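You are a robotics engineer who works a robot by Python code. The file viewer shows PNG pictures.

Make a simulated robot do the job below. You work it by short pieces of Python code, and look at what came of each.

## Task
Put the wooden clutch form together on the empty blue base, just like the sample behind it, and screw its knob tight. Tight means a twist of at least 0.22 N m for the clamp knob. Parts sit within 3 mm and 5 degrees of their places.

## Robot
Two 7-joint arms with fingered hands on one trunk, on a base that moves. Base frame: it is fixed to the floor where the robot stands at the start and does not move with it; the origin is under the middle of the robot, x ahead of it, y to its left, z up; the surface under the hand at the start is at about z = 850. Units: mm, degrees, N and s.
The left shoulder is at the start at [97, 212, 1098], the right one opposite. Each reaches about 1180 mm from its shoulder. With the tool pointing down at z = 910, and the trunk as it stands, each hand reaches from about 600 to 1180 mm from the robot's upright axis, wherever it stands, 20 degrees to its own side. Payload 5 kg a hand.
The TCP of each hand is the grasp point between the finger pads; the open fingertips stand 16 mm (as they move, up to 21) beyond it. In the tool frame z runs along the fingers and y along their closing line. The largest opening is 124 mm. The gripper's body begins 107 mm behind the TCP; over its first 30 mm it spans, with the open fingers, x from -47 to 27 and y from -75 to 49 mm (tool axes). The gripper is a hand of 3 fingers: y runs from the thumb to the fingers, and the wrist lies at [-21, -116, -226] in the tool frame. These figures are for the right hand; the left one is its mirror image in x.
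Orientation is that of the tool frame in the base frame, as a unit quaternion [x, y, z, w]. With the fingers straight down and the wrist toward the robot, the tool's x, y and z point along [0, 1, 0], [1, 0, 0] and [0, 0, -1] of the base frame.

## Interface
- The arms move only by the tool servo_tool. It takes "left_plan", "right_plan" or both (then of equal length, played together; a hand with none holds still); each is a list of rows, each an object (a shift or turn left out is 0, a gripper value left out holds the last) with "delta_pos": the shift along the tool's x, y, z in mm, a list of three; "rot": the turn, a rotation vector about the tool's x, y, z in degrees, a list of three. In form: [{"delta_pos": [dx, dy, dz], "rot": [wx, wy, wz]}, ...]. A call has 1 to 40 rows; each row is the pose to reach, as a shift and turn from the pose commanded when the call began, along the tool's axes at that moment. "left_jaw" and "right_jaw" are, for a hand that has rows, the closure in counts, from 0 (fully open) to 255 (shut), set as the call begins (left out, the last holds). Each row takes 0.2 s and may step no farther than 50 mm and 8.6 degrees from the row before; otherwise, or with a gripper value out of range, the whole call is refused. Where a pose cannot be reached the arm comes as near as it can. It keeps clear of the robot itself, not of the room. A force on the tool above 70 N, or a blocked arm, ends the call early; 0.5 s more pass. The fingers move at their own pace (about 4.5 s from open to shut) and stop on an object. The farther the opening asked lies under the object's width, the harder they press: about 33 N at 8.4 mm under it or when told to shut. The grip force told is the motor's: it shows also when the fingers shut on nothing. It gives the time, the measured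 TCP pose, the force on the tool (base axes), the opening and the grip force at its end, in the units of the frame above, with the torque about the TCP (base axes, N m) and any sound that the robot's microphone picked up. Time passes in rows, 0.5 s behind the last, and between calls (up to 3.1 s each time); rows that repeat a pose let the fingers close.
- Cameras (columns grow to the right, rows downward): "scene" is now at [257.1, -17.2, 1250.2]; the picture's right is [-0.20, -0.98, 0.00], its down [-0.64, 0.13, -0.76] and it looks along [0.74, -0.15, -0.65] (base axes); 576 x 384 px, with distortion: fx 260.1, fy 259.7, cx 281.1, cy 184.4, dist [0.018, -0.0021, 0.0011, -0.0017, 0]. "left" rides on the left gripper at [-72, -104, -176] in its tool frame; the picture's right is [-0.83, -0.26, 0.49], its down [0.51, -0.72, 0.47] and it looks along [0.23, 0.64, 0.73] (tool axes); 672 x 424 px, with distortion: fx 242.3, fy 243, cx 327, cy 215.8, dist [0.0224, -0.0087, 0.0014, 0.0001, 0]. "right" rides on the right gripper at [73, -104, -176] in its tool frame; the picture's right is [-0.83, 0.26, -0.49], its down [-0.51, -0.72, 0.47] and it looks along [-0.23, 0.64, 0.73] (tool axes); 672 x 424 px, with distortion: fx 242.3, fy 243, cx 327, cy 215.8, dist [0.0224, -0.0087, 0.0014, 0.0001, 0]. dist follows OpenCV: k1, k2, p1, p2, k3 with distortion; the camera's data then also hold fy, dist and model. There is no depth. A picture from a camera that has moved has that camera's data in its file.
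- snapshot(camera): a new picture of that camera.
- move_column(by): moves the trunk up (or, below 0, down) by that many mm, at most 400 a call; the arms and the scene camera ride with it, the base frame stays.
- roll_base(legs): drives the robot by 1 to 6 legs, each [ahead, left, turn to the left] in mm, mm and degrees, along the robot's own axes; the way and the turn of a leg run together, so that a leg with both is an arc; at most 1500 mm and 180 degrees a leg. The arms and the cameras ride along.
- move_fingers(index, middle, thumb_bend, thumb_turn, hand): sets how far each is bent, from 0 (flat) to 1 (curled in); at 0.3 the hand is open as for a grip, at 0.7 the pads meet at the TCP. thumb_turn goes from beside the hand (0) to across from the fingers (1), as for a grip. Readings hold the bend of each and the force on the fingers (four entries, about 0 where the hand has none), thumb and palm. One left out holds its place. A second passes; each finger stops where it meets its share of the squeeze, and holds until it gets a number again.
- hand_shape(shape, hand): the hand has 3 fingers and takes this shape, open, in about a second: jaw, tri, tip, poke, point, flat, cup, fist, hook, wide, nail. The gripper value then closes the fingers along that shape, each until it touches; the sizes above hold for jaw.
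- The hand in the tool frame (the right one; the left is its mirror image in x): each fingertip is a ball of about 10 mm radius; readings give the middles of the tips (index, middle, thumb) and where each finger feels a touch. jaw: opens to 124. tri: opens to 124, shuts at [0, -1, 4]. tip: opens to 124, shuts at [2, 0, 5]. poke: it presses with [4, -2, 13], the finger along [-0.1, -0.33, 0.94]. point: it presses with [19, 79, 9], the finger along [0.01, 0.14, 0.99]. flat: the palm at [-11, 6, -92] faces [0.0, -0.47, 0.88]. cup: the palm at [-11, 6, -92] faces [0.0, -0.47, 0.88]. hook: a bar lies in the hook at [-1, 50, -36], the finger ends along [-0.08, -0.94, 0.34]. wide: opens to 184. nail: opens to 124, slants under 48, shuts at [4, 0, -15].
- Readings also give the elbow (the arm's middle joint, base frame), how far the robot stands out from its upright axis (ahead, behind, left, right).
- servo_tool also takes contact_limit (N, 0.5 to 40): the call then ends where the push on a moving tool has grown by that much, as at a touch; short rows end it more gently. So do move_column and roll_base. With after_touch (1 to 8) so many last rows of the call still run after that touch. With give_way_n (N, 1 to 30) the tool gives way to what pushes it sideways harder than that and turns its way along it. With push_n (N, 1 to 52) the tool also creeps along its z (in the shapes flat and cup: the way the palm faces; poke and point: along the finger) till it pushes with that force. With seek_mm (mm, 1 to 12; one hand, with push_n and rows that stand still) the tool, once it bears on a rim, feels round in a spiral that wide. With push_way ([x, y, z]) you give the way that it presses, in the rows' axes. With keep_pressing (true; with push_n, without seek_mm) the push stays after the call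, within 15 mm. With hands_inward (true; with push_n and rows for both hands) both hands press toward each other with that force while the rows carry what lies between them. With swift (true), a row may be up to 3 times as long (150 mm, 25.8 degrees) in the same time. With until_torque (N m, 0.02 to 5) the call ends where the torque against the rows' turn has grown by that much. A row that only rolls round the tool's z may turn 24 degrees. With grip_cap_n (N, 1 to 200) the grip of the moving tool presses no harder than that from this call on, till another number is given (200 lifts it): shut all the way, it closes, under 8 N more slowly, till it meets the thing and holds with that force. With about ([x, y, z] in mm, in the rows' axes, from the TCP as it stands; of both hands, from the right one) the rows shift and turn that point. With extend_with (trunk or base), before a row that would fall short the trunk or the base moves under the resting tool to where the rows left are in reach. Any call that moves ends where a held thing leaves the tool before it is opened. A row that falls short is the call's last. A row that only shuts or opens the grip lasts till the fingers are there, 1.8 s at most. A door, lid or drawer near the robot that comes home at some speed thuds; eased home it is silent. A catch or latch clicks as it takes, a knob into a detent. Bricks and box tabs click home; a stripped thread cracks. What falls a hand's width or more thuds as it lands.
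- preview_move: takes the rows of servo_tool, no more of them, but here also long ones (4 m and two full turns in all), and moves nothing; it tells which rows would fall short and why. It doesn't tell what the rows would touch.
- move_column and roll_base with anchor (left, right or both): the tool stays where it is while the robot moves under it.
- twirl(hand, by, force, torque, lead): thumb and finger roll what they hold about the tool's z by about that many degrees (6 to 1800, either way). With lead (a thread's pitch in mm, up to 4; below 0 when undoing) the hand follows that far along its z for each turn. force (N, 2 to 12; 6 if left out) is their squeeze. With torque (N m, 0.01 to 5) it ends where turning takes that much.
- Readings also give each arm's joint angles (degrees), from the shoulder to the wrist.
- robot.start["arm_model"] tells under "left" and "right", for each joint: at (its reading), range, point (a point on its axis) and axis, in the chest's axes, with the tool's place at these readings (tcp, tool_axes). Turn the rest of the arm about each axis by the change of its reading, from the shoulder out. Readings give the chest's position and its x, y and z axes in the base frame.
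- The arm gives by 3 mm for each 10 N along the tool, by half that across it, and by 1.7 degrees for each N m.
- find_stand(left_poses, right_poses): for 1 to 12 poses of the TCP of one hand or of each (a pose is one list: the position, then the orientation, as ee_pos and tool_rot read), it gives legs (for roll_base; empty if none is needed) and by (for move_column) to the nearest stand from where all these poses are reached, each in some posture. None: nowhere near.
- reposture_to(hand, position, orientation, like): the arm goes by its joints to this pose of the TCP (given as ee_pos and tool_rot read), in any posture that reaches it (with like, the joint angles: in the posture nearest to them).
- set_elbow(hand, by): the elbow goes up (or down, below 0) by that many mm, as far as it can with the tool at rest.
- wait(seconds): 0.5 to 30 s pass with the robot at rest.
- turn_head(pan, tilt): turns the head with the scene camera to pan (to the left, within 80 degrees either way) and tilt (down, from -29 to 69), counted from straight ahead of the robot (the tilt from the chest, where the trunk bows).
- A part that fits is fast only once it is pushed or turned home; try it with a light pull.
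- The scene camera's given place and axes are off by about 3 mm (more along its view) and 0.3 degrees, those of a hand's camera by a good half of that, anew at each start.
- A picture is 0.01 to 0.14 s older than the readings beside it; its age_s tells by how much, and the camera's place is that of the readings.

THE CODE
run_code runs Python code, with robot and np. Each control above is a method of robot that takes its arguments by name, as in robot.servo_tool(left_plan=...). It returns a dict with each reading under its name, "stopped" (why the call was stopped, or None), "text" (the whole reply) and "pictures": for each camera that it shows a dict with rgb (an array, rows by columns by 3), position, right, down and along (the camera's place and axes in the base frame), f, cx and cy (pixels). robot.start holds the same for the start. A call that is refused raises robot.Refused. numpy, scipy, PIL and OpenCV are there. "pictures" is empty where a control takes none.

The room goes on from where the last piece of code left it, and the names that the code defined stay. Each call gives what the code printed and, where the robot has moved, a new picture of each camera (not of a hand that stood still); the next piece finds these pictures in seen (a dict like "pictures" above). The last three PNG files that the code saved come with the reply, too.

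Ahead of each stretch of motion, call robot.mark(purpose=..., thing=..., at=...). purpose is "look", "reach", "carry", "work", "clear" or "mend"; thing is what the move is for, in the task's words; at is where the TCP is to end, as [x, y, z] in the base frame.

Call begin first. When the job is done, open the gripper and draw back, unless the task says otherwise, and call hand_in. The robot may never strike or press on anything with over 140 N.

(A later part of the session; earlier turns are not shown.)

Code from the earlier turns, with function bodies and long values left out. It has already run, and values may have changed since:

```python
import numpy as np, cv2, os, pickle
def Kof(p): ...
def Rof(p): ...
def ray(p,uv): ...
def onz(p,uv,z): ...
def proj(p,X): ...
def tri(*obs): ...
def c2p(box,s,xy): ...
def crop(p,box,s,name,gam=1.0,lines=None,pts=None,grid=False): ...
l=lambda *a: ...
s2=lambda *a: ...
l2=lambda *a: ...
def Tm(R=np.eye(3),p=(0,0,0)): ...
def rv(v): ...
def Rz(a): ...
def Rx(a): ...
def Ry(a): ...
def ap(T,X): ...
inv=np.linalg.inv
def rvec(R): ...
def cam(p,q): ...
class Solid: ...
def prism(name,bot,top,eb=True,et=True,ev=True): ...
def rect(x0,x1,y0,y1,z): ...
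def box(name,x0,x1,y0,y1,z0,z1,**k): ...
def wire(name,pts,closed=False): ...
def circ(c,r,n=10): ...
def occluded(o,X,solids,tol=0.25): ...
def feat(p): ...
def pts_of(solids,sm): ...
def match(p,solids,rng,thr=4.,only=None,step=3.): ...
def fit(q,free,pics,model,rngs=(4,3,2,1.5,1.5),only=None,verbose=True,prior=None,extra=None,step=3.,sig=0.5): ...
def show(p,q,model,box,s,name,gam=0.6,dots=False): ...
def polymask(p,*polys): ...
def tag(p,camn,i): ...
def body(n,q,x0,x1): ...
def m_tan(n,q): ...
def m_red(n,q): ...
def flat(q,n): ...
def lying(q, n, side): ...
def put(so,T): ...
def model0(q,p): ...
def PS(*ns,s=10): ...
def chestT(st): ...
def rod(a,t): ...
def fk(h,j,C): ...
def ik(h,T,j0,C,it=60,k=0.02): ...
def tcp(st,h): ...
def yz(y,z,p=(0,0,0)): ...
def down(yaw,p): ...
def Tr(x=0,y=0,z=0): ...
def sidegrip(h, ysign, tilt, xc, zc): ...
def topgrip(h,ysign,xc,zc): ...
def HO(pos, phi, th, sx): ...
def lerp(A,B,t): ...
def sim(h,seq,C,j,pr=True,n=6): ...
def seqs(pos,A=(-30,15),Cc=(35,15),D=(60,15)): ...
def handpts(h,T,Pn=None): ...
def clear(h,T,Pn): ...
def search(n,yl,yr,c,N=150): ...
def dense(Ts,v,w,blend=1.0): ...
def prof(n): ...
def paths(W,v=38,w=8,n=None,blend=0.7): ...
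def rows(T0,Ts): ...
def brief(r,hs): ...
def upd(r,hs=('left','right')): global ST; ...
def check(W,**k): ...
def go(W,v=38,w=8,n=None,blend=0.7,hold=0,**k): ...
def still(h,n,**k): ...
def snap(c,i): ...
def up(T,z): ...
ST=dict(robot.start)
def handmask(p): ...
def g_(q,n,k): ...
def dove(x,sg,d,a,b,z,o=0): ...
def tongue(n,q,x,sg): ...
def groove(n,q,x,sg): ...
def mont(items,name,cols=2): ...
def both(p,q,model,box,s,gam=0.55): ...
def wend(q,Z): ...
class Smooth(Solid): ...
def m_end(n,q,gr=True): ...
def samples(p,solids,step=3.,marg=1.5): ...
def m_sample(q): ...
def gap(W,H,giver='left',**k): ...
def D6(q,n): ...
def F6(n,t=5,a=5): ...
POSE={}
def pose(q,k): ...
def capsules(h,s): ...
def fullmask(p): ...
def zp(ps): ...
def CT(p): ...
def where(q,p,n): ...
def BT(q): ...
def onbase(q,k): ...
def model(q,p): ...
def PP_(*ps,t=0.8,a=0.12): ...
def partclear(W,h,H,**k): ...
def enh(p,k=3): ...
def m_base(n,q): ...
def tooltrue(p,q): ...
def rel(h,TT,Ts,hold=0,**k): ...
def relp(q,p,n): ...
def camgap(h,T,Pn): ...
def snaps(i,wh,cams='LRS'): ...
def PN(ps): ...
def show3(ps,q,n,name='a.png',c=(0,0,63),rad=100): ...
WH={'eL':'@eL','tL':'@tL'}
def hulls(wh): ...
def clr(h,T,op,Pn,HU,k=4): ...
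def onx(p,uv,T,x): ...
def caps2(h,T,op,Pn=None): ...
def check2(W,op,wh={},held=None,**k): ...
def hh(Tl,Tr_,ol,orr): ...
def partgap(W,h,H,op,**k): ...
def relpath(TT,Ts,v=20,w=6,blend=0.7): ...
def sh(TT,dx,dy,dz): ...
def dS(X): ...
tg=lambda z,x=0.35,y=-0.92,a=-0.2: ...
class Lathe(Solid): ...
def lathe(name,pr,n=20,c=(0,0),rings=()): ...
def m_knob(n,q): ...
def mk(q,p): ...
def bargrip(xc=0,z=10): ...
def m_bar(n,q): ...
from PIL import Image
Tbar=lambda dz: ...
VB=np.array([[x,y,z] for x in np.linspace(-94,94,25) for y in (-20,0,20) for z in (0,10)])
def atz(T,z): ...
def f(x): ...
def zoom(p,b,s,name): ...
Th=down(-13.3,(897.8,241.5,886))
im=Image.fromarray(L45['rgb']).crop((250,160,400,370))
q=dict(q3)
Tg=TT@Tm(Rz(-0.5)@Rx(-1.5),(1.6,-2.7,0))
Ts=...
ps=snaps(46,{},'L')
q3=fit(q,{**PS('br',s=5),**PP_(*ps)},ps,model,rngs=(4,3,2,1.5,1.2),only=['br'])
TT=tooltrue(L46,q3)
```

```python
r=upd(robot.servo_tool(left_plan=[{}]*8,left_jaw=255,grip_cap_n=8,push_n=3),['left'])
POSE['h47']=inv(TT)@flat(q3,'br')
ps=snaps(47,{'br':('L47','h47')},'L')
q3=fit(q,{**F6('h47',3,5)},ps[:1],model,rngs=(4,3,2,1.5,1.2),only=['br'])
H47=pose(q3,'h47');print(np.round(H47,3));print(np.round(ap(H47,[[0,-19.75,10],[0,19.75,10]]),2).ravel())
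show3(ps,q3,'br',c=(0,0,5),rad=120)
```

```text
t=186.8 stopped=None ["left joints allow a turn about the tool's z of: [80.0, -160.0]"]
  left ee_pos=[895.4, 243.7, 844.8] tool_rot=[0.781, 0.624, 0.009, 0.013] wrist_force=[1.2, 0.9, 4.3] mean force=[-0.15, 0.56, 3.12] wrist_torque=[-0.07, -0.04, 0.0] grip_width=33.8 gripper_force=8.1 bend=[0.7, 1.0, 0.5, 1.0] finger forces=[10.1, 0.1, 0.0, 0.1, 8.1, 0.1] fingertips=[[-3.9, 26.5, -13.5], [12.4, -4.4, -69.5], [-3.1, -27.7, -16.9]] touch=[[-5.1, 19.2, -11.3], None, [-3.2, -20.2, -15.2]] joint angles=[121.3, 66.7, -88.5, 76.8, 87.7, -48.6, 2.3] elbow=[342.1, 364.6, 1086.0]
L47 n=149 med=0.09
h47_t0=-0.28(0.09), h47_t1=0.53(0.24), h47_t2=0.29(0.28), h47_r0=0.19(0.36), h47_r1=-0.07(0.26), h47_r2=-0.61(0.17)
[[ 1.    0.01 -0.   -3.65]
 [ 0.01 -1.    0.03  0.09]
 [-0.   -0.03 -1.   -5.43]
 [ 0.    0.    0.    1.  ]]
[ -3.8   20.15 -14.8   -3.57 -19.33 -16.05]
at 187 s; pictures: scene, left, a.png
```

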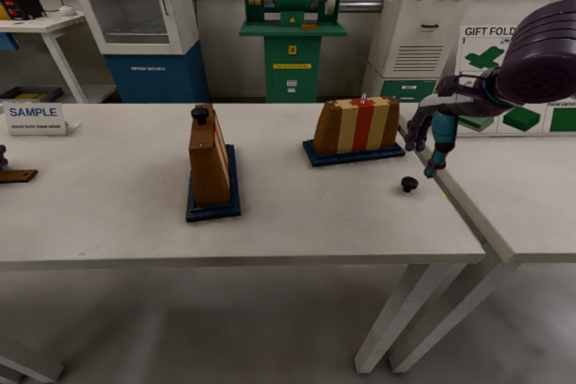

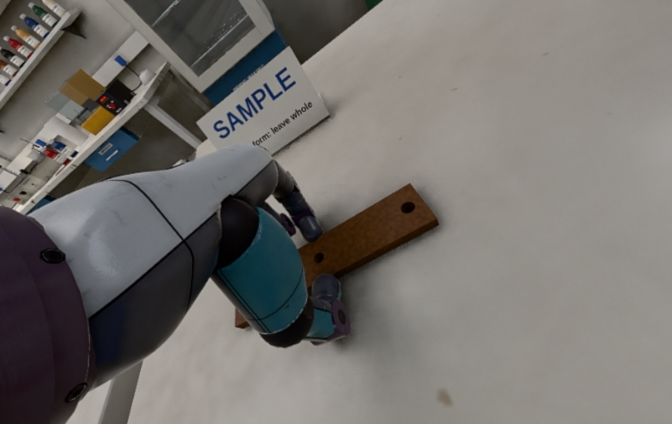

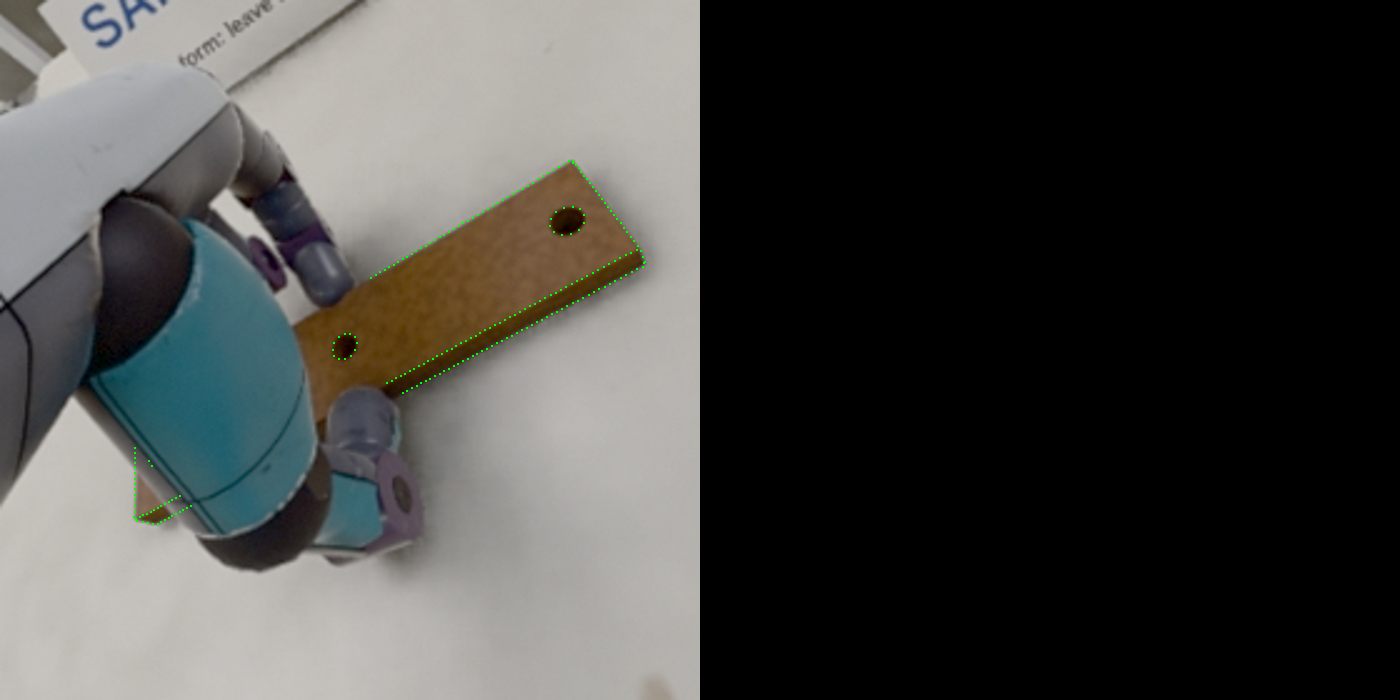

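```python
robot.mark(purpose='carry',thing='top bar of the clutch form',at=[768.0,-643.0,986.0])
TT=tooltrue(L47,q3)
r=rel('left',TT,[up(TT,z) for z in (3,9,17,25,31)])
POSE['h48']=H47
ps=snaps(48,{'br':('L48','h48')},'L')
q3=fit(q,{**F6('h48',3,5)},ps[:1],model,rngs=(5,4,3,2,1.5,1.2),only=['br'])
H48=pose(q3,'h48');print(np.round(H48,3));print(np.round(ap(H48,[[0,-19.75,10],[0,19.75,10]]),2).ravel())
show3(ps,q3,'br',c=(0,0,5),rad=120)
```

```text
t=188.3 stopped=None ["left joints allow a turn about the tool's z of: [80.0, -160.0]"]
  left ee_pos=[896.5, 243.8, 874.0] tool_rot=[0.781, 0.625, 0.008, 0.012] wrist_force=[-0.3, -0.4, -0.6] wrist_torque=[0.02, 0.03, 0.01] grip_width=33.9 gripper_force=8.1 bend=[0.7, 1.0, 0.5, 1.0] finger forces=[7.2, 0.1, 0.0, 0.0, 7.2, 0.1] fingertips=[[-3.9, 26.5, -13.5], [12.4, -4.4, -69.5], [-2.7, -29.6, -15.6]] touch=[[-4.0, 20.2, -12.1], None, [-3.0, -20.2, -13.9]] joint angles=[122.8, 66.8, -87.0, 76.9, 87.6, -51.7, 2.2] elbow=[346.6, 366.3, 1092.3]
L48 n=151 med=0.12
h48_t0=0.05(0.09), h48_t1=-0.22(0.29), h48_t2=-1.03(0.33), h48_r0=0.62(0.41), h48_r1=-0.27(0.31), h48_r2=0.11(0.20)
[[ 1.    0.   -0.01 -3.59]
 [ 0.   -1.    0.04  0.28]
 [-0.01 -0.04 -1.   -4.39]
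 [ 0.    0.    0.    1.  ]]
[ -3.75  20.44 -13.54  -3.6  -19.02 -15.23]
at 188 s; pictures: scene, left, a.png
```

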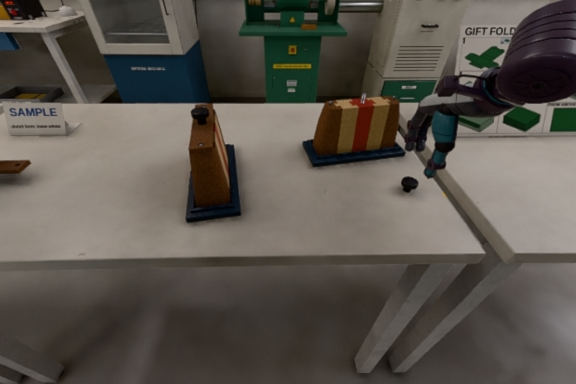

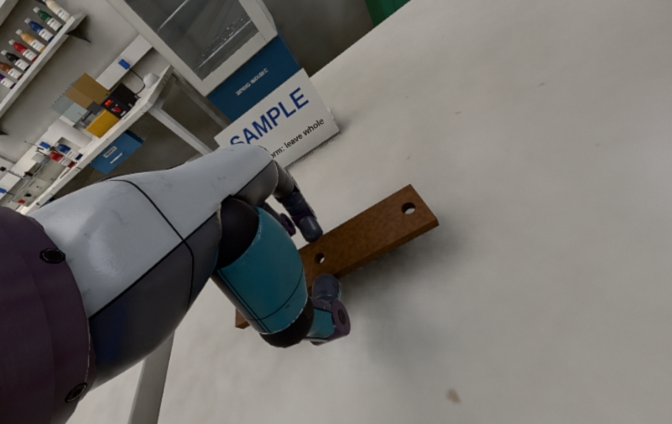

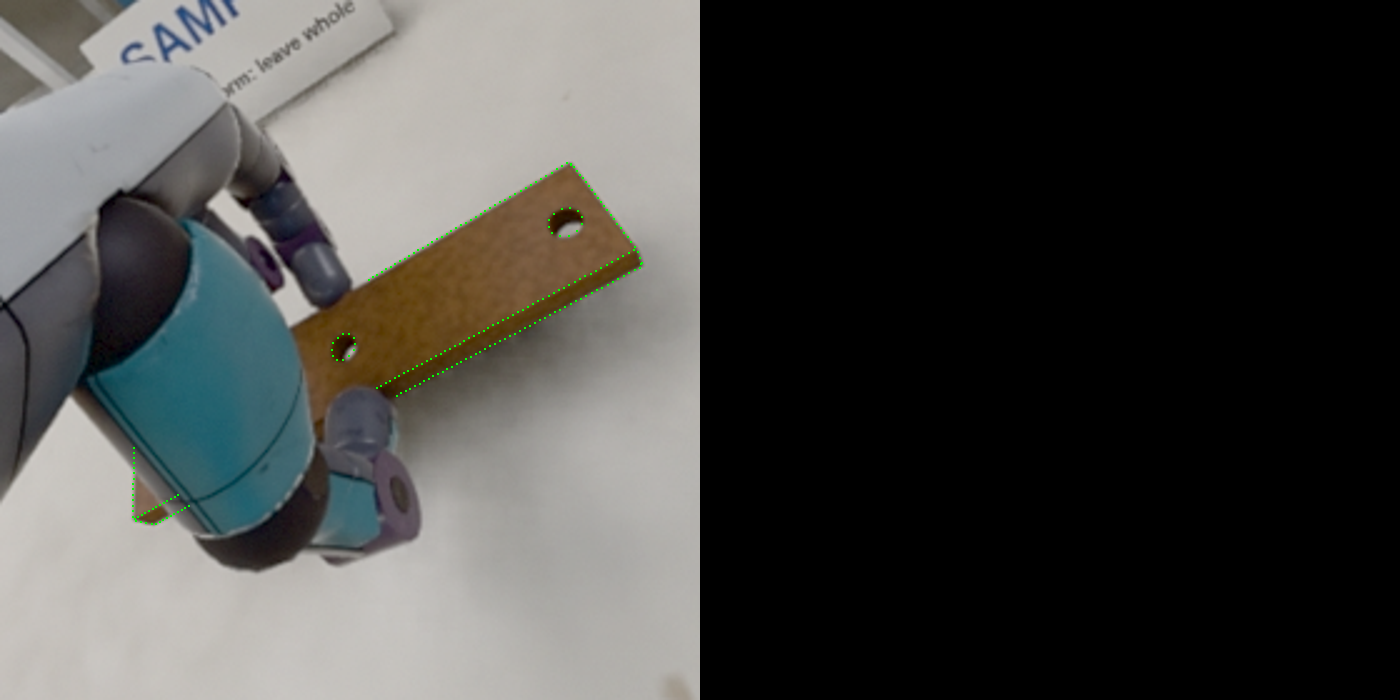

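```python
HB=H48.copy()
TL=tcp(ST,'left')
Tbar=lambda dz: BT(q)@Tm(Rz(180),(0.1,-0.55,q['H']+dz))@inv(HB)
W={'left':[atz(lerp(TL,Tbar(0),0.02),930),atz(lerp(TL,Tbar(0),0.12),1010),atz(lerp(TL,Tbar(0),0.35),1075),atz(lerp(TL,Tbar(0),0.82),1068),Tbar(40)]}
if check2(W,34,wh={'br':'@rd'},held={'left':(HB,VB)}):
    r=go(W)
    POSE['h49']=HB
    ps=snaps(49,{'br':('L49','h49')})
    q3=fit(q,{**F6('h49',3,5)},ps[:1],model,rngs=(5,4,3,2,1.5,1.2),only=['br'])
    H49=pose(q3,'h49');print(np.round(H49,3));print(np.round(ap(H49,[[0,-19.75,10],[0,19.75,10]]),2).ravel())
    q3=fit(q3,{**PP_(*ps),**F6('h49',3,5)},ps,model,rngs=(4,3,2,1.5,1.2))
    relp(q3,L49,'br')
    show3(ps,q3,'br',c=(0,0,-15),rad=130)
```

```text
rows 28 ['every row is in reach']
  left margin 14 camgap 57 [134.  -9. -83.  67.  58. -88.  75.] [(('tR', 'thumb'), 20), (('rd', 'thumb'), 20), (('tL', 'thumb'), 20), (('ta', 'thumb'), 23), (('Sk', 'thumb'), 23), (('eR', 'fing'), 26)]
t=194.3 stopped=None ["left joints allow a turn about the tool's z of: [120.0, -40.0]"]
  left ee_pos=[766.2, -642.4, 1026.4] tool_rot=[0.735, 0.677, 0.012, 0.018] wrist_force=[-0.9, 0.7, 0.5] wrist_torque=[0.02, 0.01, -0.03] grip_width=33.6 gripper_force=7.4 bend=[0.71, 1.0, 0.5, 1.0] finger forces=[8.9, 0.0, 0.0, 0.0, 8.8, 0.0] fingertips=[[-3.9, 25.9, -14.9], [11.9, -2.9, -70.7], [-2.7, -29.6, -15.6]] touch=[[-3.8, 19.5, -13.7], None, [-2.8, -19.9, -14.0]] joint angles=[139.0, -8.4, -89.9, 67.5, 65.0, -83.6, 77.1] elbow=[539.0, -182.3, 1211.3]
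L49 n=141 med=0.11
h49_t0=-0.03(0.10), h49_t1=-0.25(0.31), h49_t2=0.08(0.35), h49_r0=-1.77(0.44), h49_r1=-0.37(0.34), h49_r2=0.08(0.22)
[[ 1.    0.   -0.01 -3.62]
 [ 0.   -1.    0.01  0.54]
 [-0.01 -0.01 -1.   -4.46]
 [ 0.    0.    0.    1.  ]]
[ -3.82  20.4  -14.23  -3.71 -19.1  -14.69]
L49 n=890 med=0.20 | R49 n=861 med=0.17 | S49 n=745 med=0.19
h49_t0=-0.02(0.08), h49_t1=-0.29(0.14), h49_t2=-0.09(0.17), h49_r0=-1.68(0.18), h49_r1=-0.10(0.09), h49_r2=-0.04(0.10)
br on base [  0.27  -1.68 166.12] [ -1.7   -0.35 179.79] top [  1.02  -5.41 291.63]
at 194 s; pictures: scene, left, a.png
```

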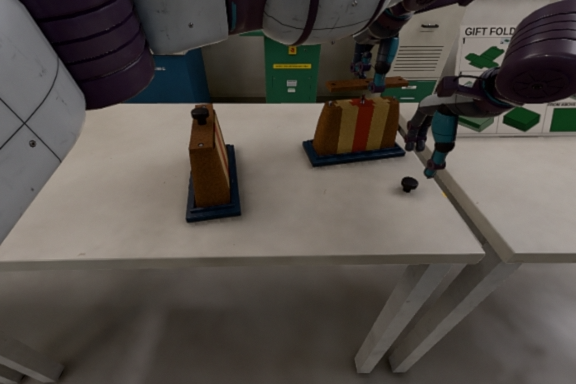

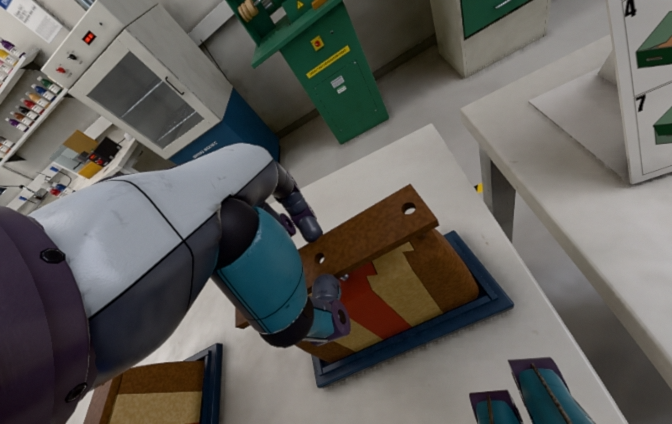

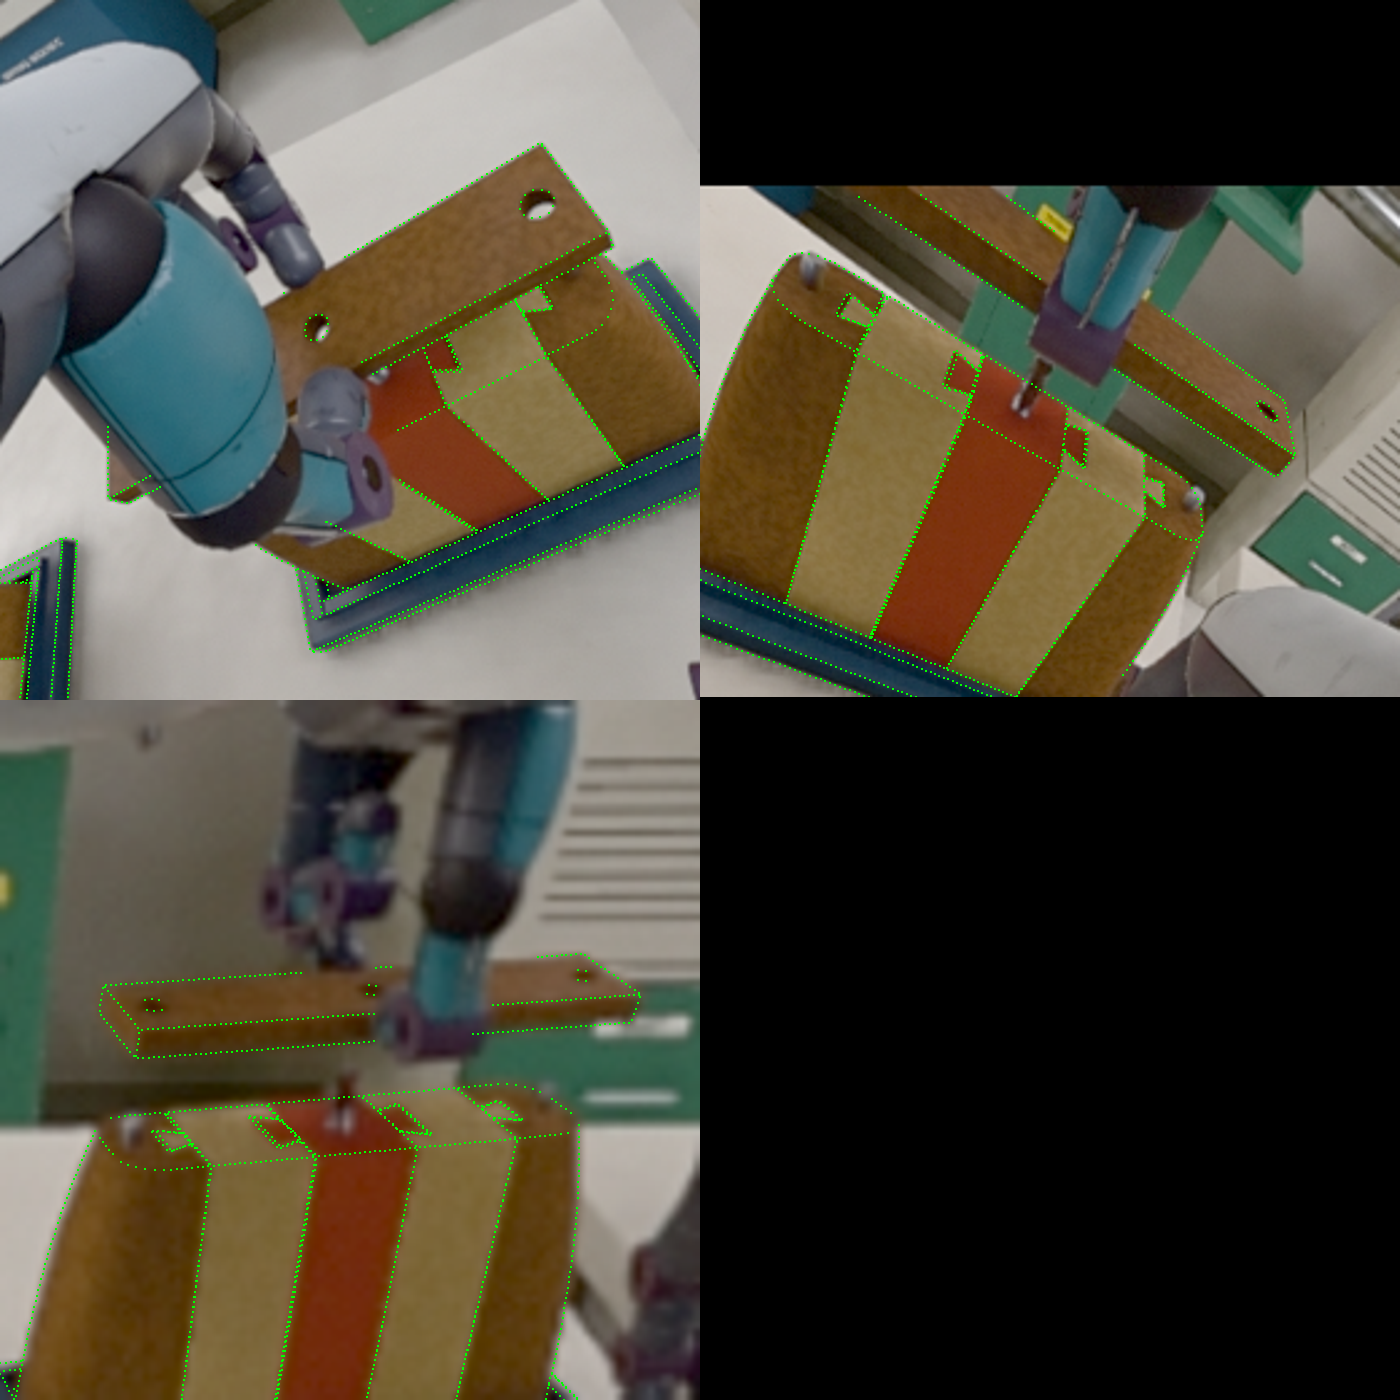

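```python
TT=tooltrue(L49,q3);HB=pose(q3,'h49')
r=rel('left',TT,[atz(lerp(TT,Tbar(0),0.6),Tbar(37)[2,3]),Tbar(32),Tbar(28),Tbar(25.5)])
POSE['h50']=HB
ps=snaps(50,{'br':('L50','h50')})
q3=fit(q,{**PP_(*ps),**F6('h50',3,5)},ps,model,rngs=(4,3,2,1.5,1.2))
relp(q3,L50,'br');
```

```text
t=195.6 stopped=None ["left joints allow a turn about the tool's z of: [110.0, -40.0]"]
  left ee_pos=[767.1, -642.8, 1011.3] tool_rot=[0.734, 0.679, 0.0, 0.008] wrist_force=[0.3, -0.1, -0.3] wrist_torque=[-0.02, 0.01, 0.01] grip_width=33.6 gripper_force=8.0 bend=[0.71, 1.0, 0.5, 1.0] finger forces=[8.9, 0.0, 0.0, 0.1, 8.8, 0.0] fingertips=[[-3.9, 25.9, -14.9], [11.9, -2.9, -70.7], [-2.7, -29.6, -15.6]] touch=[[-3.5, 20.3, -13.7], None, [-2.9, -20.2, -14.2]] joint angles=[138.3, -8.7, -90.5, 66.7, 66.3, -83.0, 77.1] elbow=[539.7, -182.7, 1202.6]
L50 n=872 med=0.17 | R50 n=886 med=0.16 | S50 n=729 med=0.19
h50_t0=0.03(0.08), h50_t1=0.21(0.13), h50_t2=0.23(0.17), h50_r0=0.09(0.16), h50_r1=0.11(0.08), h50_r2=-0.08(0.10)
br on base [  0.97  -1.5  149.99] [   0.11    0.1  -179.98] top [  0.75  -1.25 275.56]
at 196 s; pictures: scene, left
```

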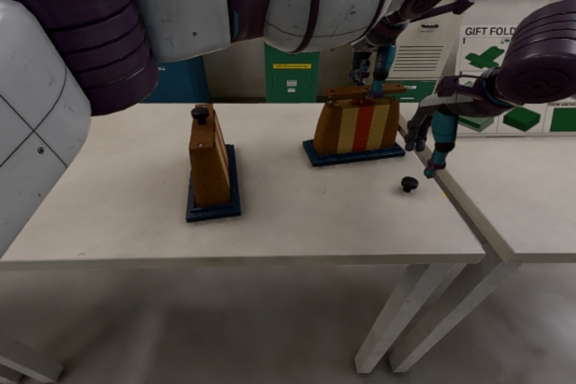

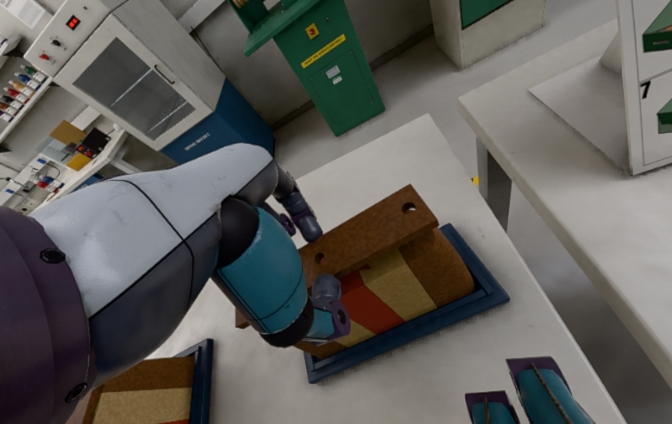

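```python
TT=tooltrue(L50,q3);HB=pose(q3,'h50')
Ts=[sh(TT,-0.8,0.95,-z) for z in (0.2,1,2.5,5,8,11,14,17,20,22.5,24,25,26,27)]
r=rel('left',TT,Ts,contact_limit=2.5)
POSE['h51']=HB
ps=snaps(51,{'br':('L51','h51')})
q3=fit(q,{**PP_(*ps),**F6('h51',3,5)},ps,model,rngs=(4,3,2,1.5,1.2))
relp(q3,L51,'br');show3(ps,q3,'br',c=(0,0,-15),rad=130)
```

```text
t=198.9 stopped=stopped in row 14 (left hand): the force on the tool changed by as much as was asked; the commanded pose now lies on the row's line, as far along as the tool got ["left joints allow a turn about the tool's z of: [120.0, -40.0]", "stopped in row 14 (left hand): the force on the tool changed by as much as was asked; the commanded pose now lies on the row's line, as far along as the tool got"]
  left ee_pos=[768.7, -641.1, 985.0] tool_rot=[0.734, 0.679, 0.0, 0.008] wrist_force=[0.7, -0.7, 0.5] wrist_torque=[-0.01, 0.05, -0.03] grip_width=34.4 gripper_force=8.3 bend=[0.71, 1.0, 0.5, 1.0] finger forces=[9.6, 0.0, 0.0, 0.0, 9.5, 0.1] fingertips=[[-3.9, 25.9, -14.9], [11.9, -2.9, -70.7], [-2.7, -29.6, -15.6]] touch=[[-3.3, 19.9, -14.9], None, [-3.1, -20.2, -15.1]] joint angles=[136.4, -8.4, -91.2, 67.5, 64.5, -82.2, 78.1] elbow=[543.2, -181.4, 1188.8]
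L51 n=851 med=0.20 | R51 n=745 med=0.15 | S51 n=665 med=0.21
h51_t0=0.04(0.08), h51_t1=-0.12(0.14), h51_t2=0.32(0.18), h51_r0=-0.35(0.16), h51_r1=-0.23(0.09), h51_r2=0.02(0.10)
br on base [  0.1    0.43 125.54] [ -0.29  -0.06 180.  ] top [  0.24  -0.22 251.11]
at 199 s; pictures: scene, left, a.png
```

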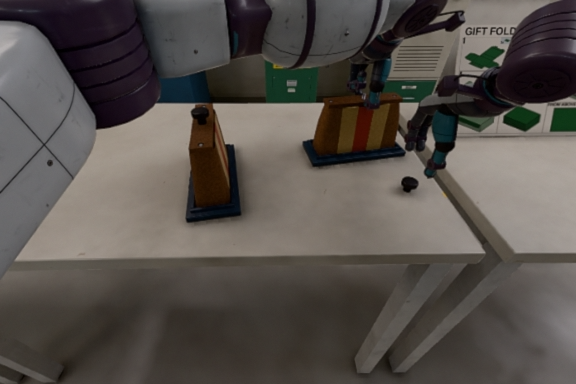

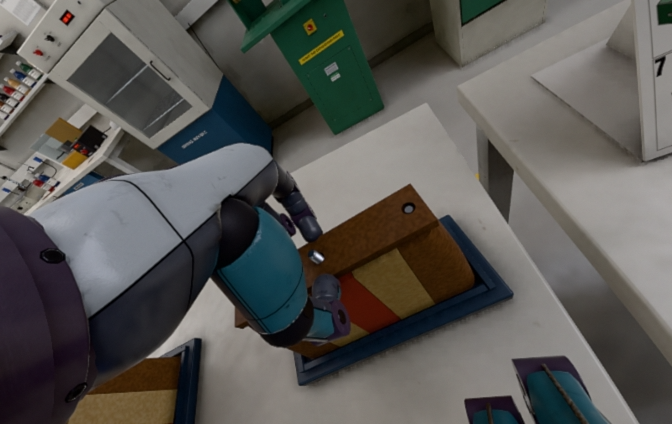

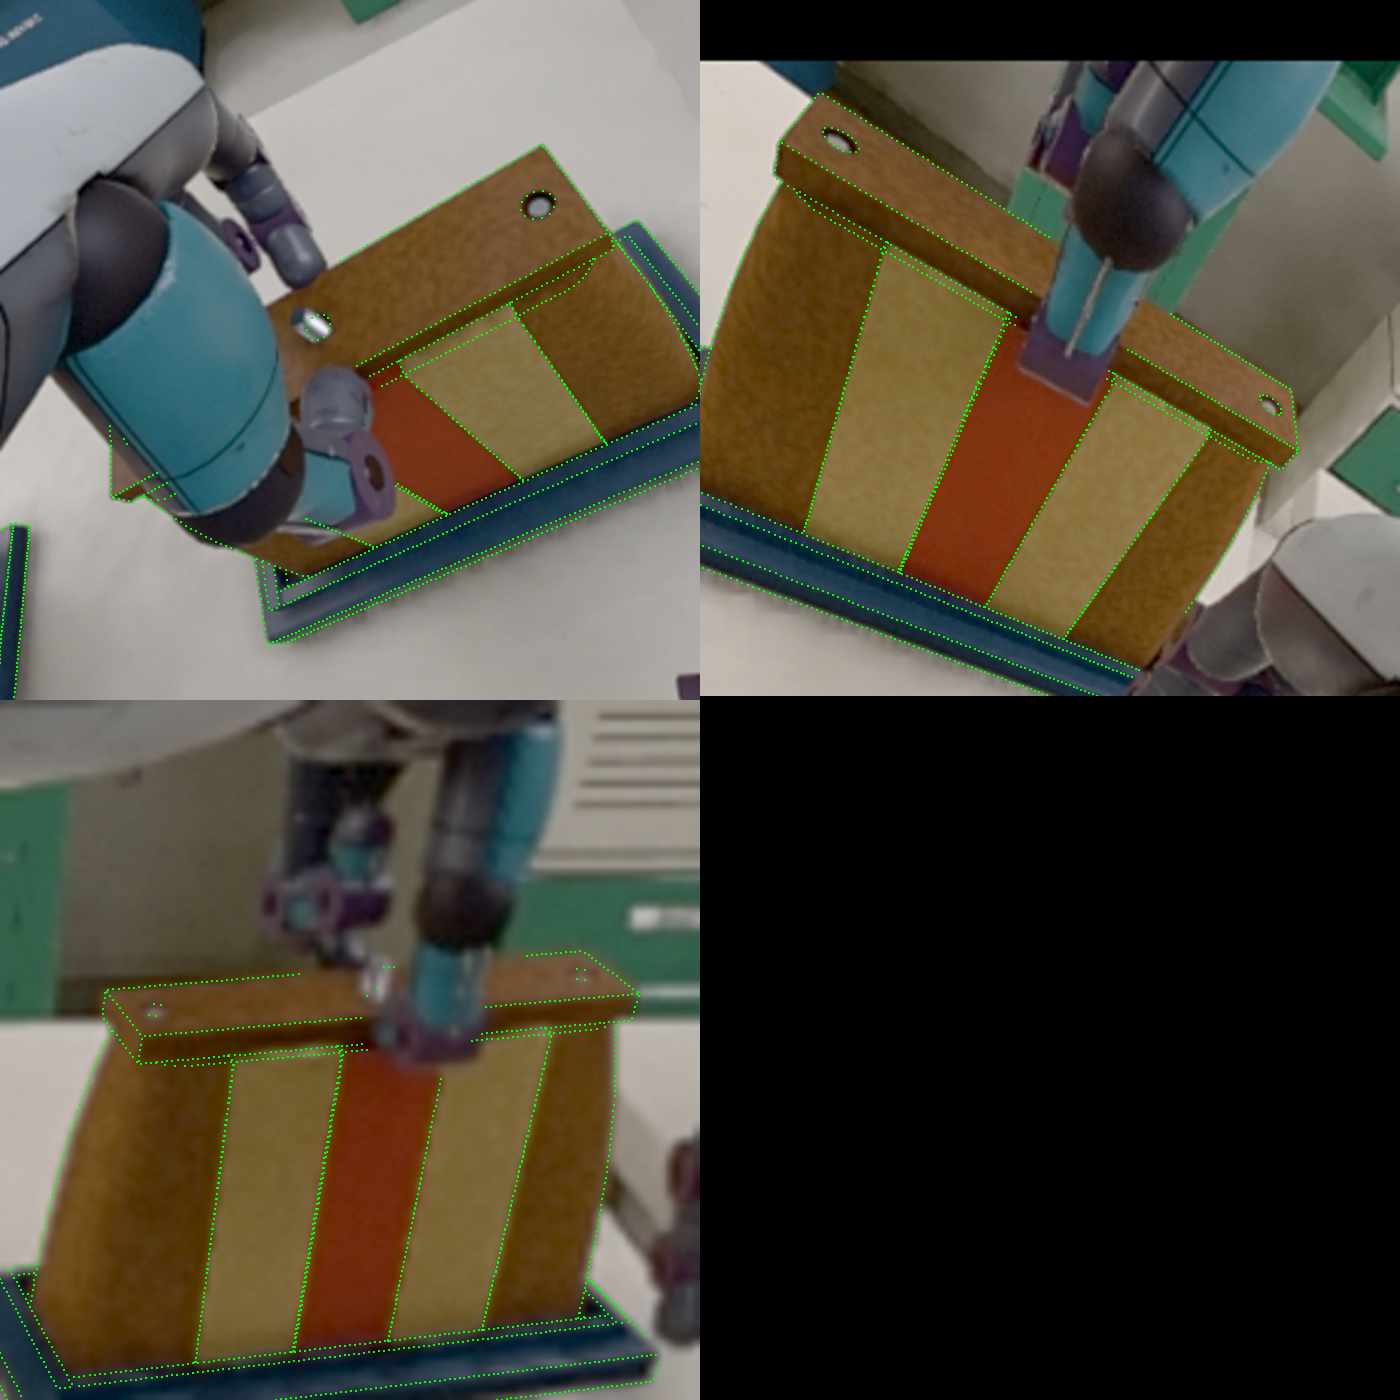

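```python
def model2(q,p): return model(q,p)+mk(q,p)
q4=fit(q3,{'kn_x':5,'kn_y':5},[R51,S51],mk,rngs=(3,2,1.5,1.2))
zoom(R51,(265,258,325,318),14,'a.png')
TL=tcp(ST,'left');TR=tcp(ST,'right')
W={'left':[up(TL,35),atz(lerp(TL,down(-30,(800,-300,1110)),0.25),1085),down(-30,(800,-300,1110))],'right':[down(-18,(q4['kn_x']-0.6,q4['kn_y']-1.9,905))]}
check2(W,{'left':48,'right':55},wh={'br':'@rd'})
```

```text
R51 n=22 med=0.17 | S51 n=56 med=0.29
kn_x=584.46(0.18), kn_y=-689.11(0.19)
rows 12 ['every row is in reach']
  left margin 15 camgap 51 [134.  32. -74.  93.  77. -80.  37.] [(('rd', 'thumb'), -1), (('tR', 'fing'), 2), (('tL', 'fing'), 10), (('rd', 'fing'), 12), (('eR', 'fing'), 22), (('tR', 'thumb'), 22)]
  right margin 15 camgap 52 [  2. 101.  33. 129.  62. -66.  68.] [(('kn', 'thumb'), 9), (('kn', 'fing'), 13), (('ta', 'fing'), 40), (('B_', 'fing'), 64), (('rd', 'fing'), 68), (('tR', 'fing'), 86)]
at 199 s; pictures: scene, a.png
```

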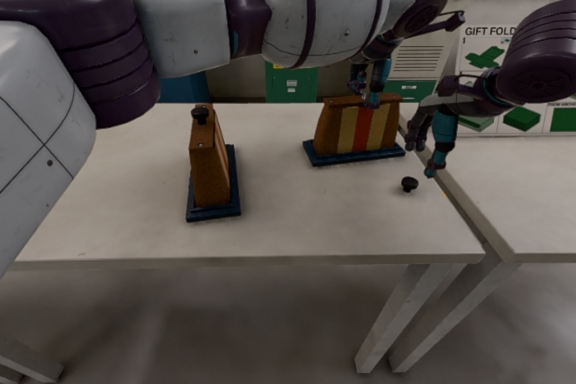

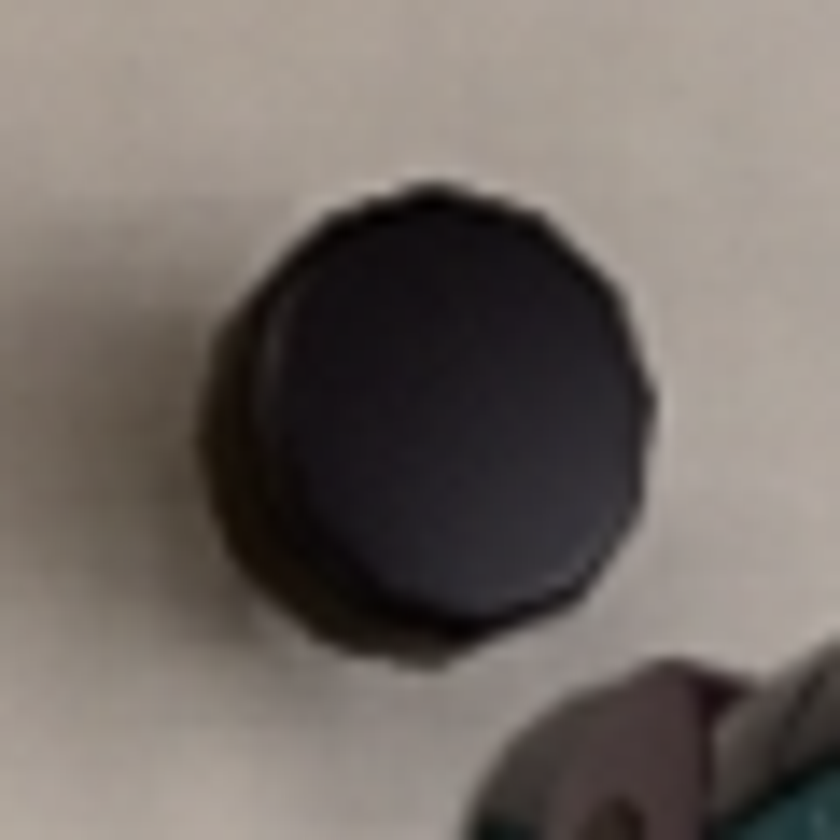

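```python
pc=cam(R51,q4)
V=np.array([onz(pc,(265+x/14-.5,258+y/14-.5),878.5) for x,y in [(430,183),(545,212),(622,292),(657,405),(645,520),(585,605)]])
d=V[:,:2]-[q4['kn_x'],q4['kn_y']];an=np.degrees(np.arctan2(d[:,1],d[:,0]));print(np.round(np.hypot(*d.T),1),np.round(an,1))
va=np.degrees(np.angle(np.exp(1j*np.radians(an*12)).mean()))/12
cands=[va+15+30*k for k in range(-3,2)];print(va,cands)
yawk=min(cands,key=lambda a:abs(a+18));print(yawk)
q=dict(q4)
POSE['barW']=where(q3,L51,'br');WH['br']='barW'
W['right']=[down(yawk,(q['kn_x'],q['kn_y'],905))@Tr(-2,0,0)]
ok=check2(W,{'left':48,'right':55})
```

```text
[17.4 17.5 17.3 17.  17.5 17.8] [  12.2  -21.6  -51.5  -82.8 -113.3 -141.1]
8.596772882875443 [np.float64(-66.40322711712456), np.float64(-36.40322711712456), np.float64(-6.403227117124558), np.float64(23.59677288287544), np.float64(53.59677288287544)]
-6.403227117124558
rows 12 ['every row is in reach']
  left margin 15 camgap 51 [134.  32. -74.  93.  77. -80.  37.] [(('rd', 'thumb'), -1), (('tR', 'fing'), 2), (('br', 'thumb'), 4), (('tL', 'fing'), 10), (('rd', 'fing'), 12), (('br', 'fing'), 12)]
  right margin 15 camgap 56 [  3.  98.  33. 128.  67. -61.  52.] [(('kn', 'thumb'), 9), (('kn', 'fing'), 10), (('ta', 'fing'), 40), (('B_', 'fing'), 64), (('rd', 'fing'), 68), (('tR', 'fing'), 86)]
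at 199 s; pictures: scene
```

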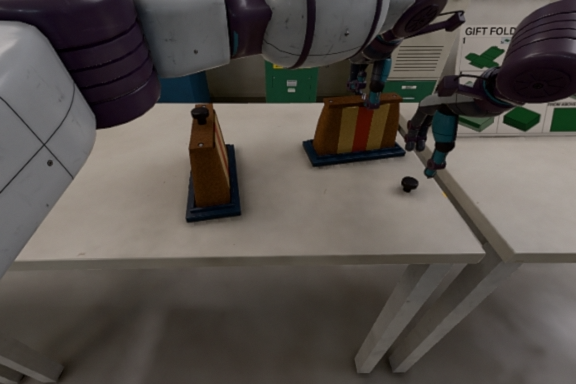

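```python
robot.mark(purpose='reach',thing='clamp knob',at=[float(q['kn_x']),float(q['kn_y']-2),877.0])
r=upd(robot.hand_shape(shape='tip',hand='right'),['right'])
robot.mark(purpose='clear',thing='top bar (left hand lets go; right hand comes over the clamp knob)',at=[800.0,-300.0,1110.0])
TL=tcp(ST,'left');TR=tcp(ST,'right')
PL=paths({'left':W['left']},n=14)['left'];PR=paths({'right':W['right']},n=17)['right']
PL=[up(TL,0.3),up(TL,0.6),up(TL,1.2)]+PL
r=upd(robot.servo_tool(left_plan=rows(TL,PL),right_plan=rows(TR,PR),left_jaw=156,right_jaw=141))
ps=snaps(52,{})
q3=fit(q,{**PP_(*ps),'kn_x':5,'kn_y':5,**F6('barW',2,2)},ps,model2,rngs=(4,3,2,1.5,1.2))
relp(q3,L52,'br');TT=tooltrue(R52,q3);print(np.round(ap(inv(TT),(q3['kn_x'],q3['kn_y'],q['zt']+22.4)),2))
```

```text
t=199.8 stopped=None []
  right ee_pos=[582.8, -690.1, 944.1] tool_rot=[0.81, 0.587, 0.002, 0.0] wrist_force=[0.0, 0.7, -0.1] wrist_torque=[0.02, 0.0, 0.03] grip_width=117.2 gripper_force=0.1 bend=[0.31, 0.92, 0.33, 0.98] finger forces=[0.0, 0.0, 0.0, 0.1, 0.0, 0.1] fingertips=[[0.2, 69.4, 3.5], [-13.0, -5.2, -55.2], [0.1, -71.9, 2.4]] joint angles=[3.0, 100.5, 37.5, 128.9, 66.6, -69.9, 65.2] elbow=[106.3, -935.9, 1178.6]
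t=203.8 stopped=None ["left joints allow a turn about the tool's z of: [120.0, -150.0]", "right joints allow a turn about the tool's z of: [130.0, -210.0]"]
  left ee_pos=[798.8, -300.4, 1112.5] tool_rot=[0.866, 0.5, 0.002, 0.001] wrist_force=[0.0, 0.2, 1.0] wrist_torque=[0.02, 0.04, 0.01] grip_width=48.3 gripper_force=0.1 bend=[0.63, 0.93, 0.44, 1.0] finger forces=[0.0, 0.0, 0.0, 0.0, 0.0, 0.0] fingertips=[[-2.7, 33.8, -13.9], [11.8, -3.8, -57.5], [-3.0, -35.1, -16.2]] joint angles=[139.2, 32.4, -80.1, 93.2, 80.5, -76.6, 37.5] elbow=[517.2, 157.0, 1204.1]
  right ee_pos=[584.4, -691.7, 905.2] tool_rot=[0.747, 0.665, 0.001, 0.001] wrist_force=[-0.2, 0.4, 0.8] wrist_torque=[-0.02, -0.01, 0.03] grip_width=55.5 gripper_force=0.1 bend=[0.51, 0.93, 0.52, 1.0] finger forces=[0.0, 0.0, 0.0, 0.1, 0.0, 0.1] fingertips=[[-0.4, 37.6, 5.2], [-12.9, -3.6, -56.7], [0.1, -39.2, 4.3]] joint angles=[1.3, 97.3, 35.2, 127.8, 66.7, -61.5, 52.1] elbow=[97.9, -936.7, 1151.8]
L52 n=1221 med=0.19 | R52 n=798 med=0.14 | S52 n=714 med=0.19
kn_x=584.29(0.21), kn_y=-689.40(0.25), barW_t0=0.23(0.23), barW_t1=0.19(0.14), barW_t2=0.04(0.12), barW_r0=-0.27(0.16), barW_r1=0.15(0.06), barW_r2=0.25(0.07)
br on base [ -0.13   0.24 125.58] [  -0.56    0.08 -179.75] top [ -0.31  -1.   251.14]
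[ 1.16 -1.94 30.97]
at 204 s; pictures: scene, right, left
```

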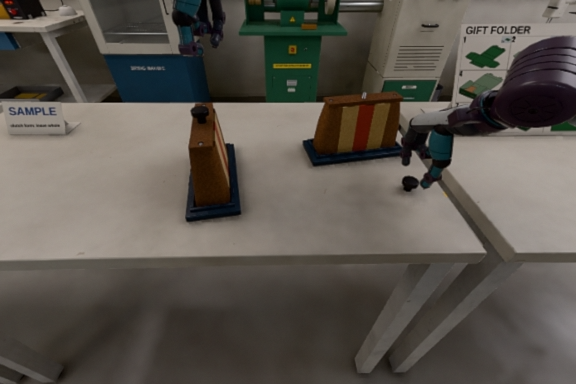

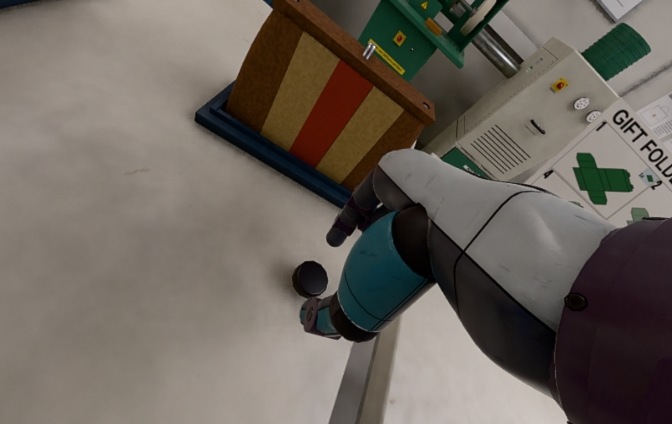

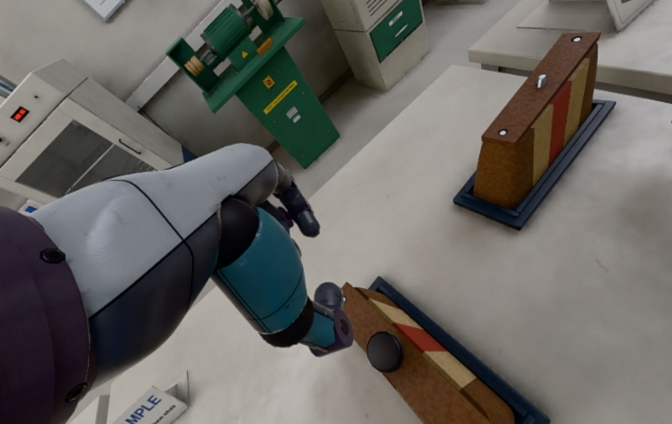

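```python
q=dict(q3)
Tg=TT@Tr(0.8,-1.1,26.0)
robot.mark(purpose='reach',thing='clamp knob',at=[float(v) for v in Tg[:3,3]])
r=rel('right',TT,[TT@Tr(0.8*a,-1.1*a,z) for a,z in ((.4,4),(.8,11),(1,18),(1,23.5),(1,26))],right_jaw=162)
ps=snaps(53,{},'RS')
q3=fit(q,{**PP_(*ps),'kn_x':1,'kn_y':1},ps,model2,rngs=(4,3,2,1.5,1.2))
TT=tooltrue(R53,q3);kc=ap(inv(TT),(q3['kn_x'],q3['kn_y'],q['zt']+22.4));print(np.round(kc,2))
show(R53,q3,model2,(280,200,400,320),7,'a.png')
```

```text
t=205.2 stopped=None ["right joints allow a turn about the tool's z of: [120.0, -220.0]"]
  right ee_pos=[581.6, -689.9, 879.6] tool_rot=[0.747, 0.665, 0.001, 0.0] wrist_force=[0.5, 0.4, 0.9] wrist_torque=[-0.01, 0.05, 0.01] grip_width=45.3 gripper_force=0.1 bend=[0.55, 0.93, 0.56, 1.0] finger forces=[0.0, 0.0, 0.0, 0.0, 0.0, 0.0] fingertips=[[-0.2, 32.7, 5.9], [-12.9, -3.6, -56.7], [0.0, -33.5, 3.3]] joint angles=[-0.4, 97.1, 33.5, 128.3, 63.5, -59.5, 53.9] elbow=[93.9, -938.9, 1145.8]
R53 n=831 med=0.16 | S53 n=701 med=0.19
kn_x=584.21(0.23), kn_y=-689.05(0.25)
[1.32 0.54 5.17]
at 205 s; pictures: scene, right, a.png
```

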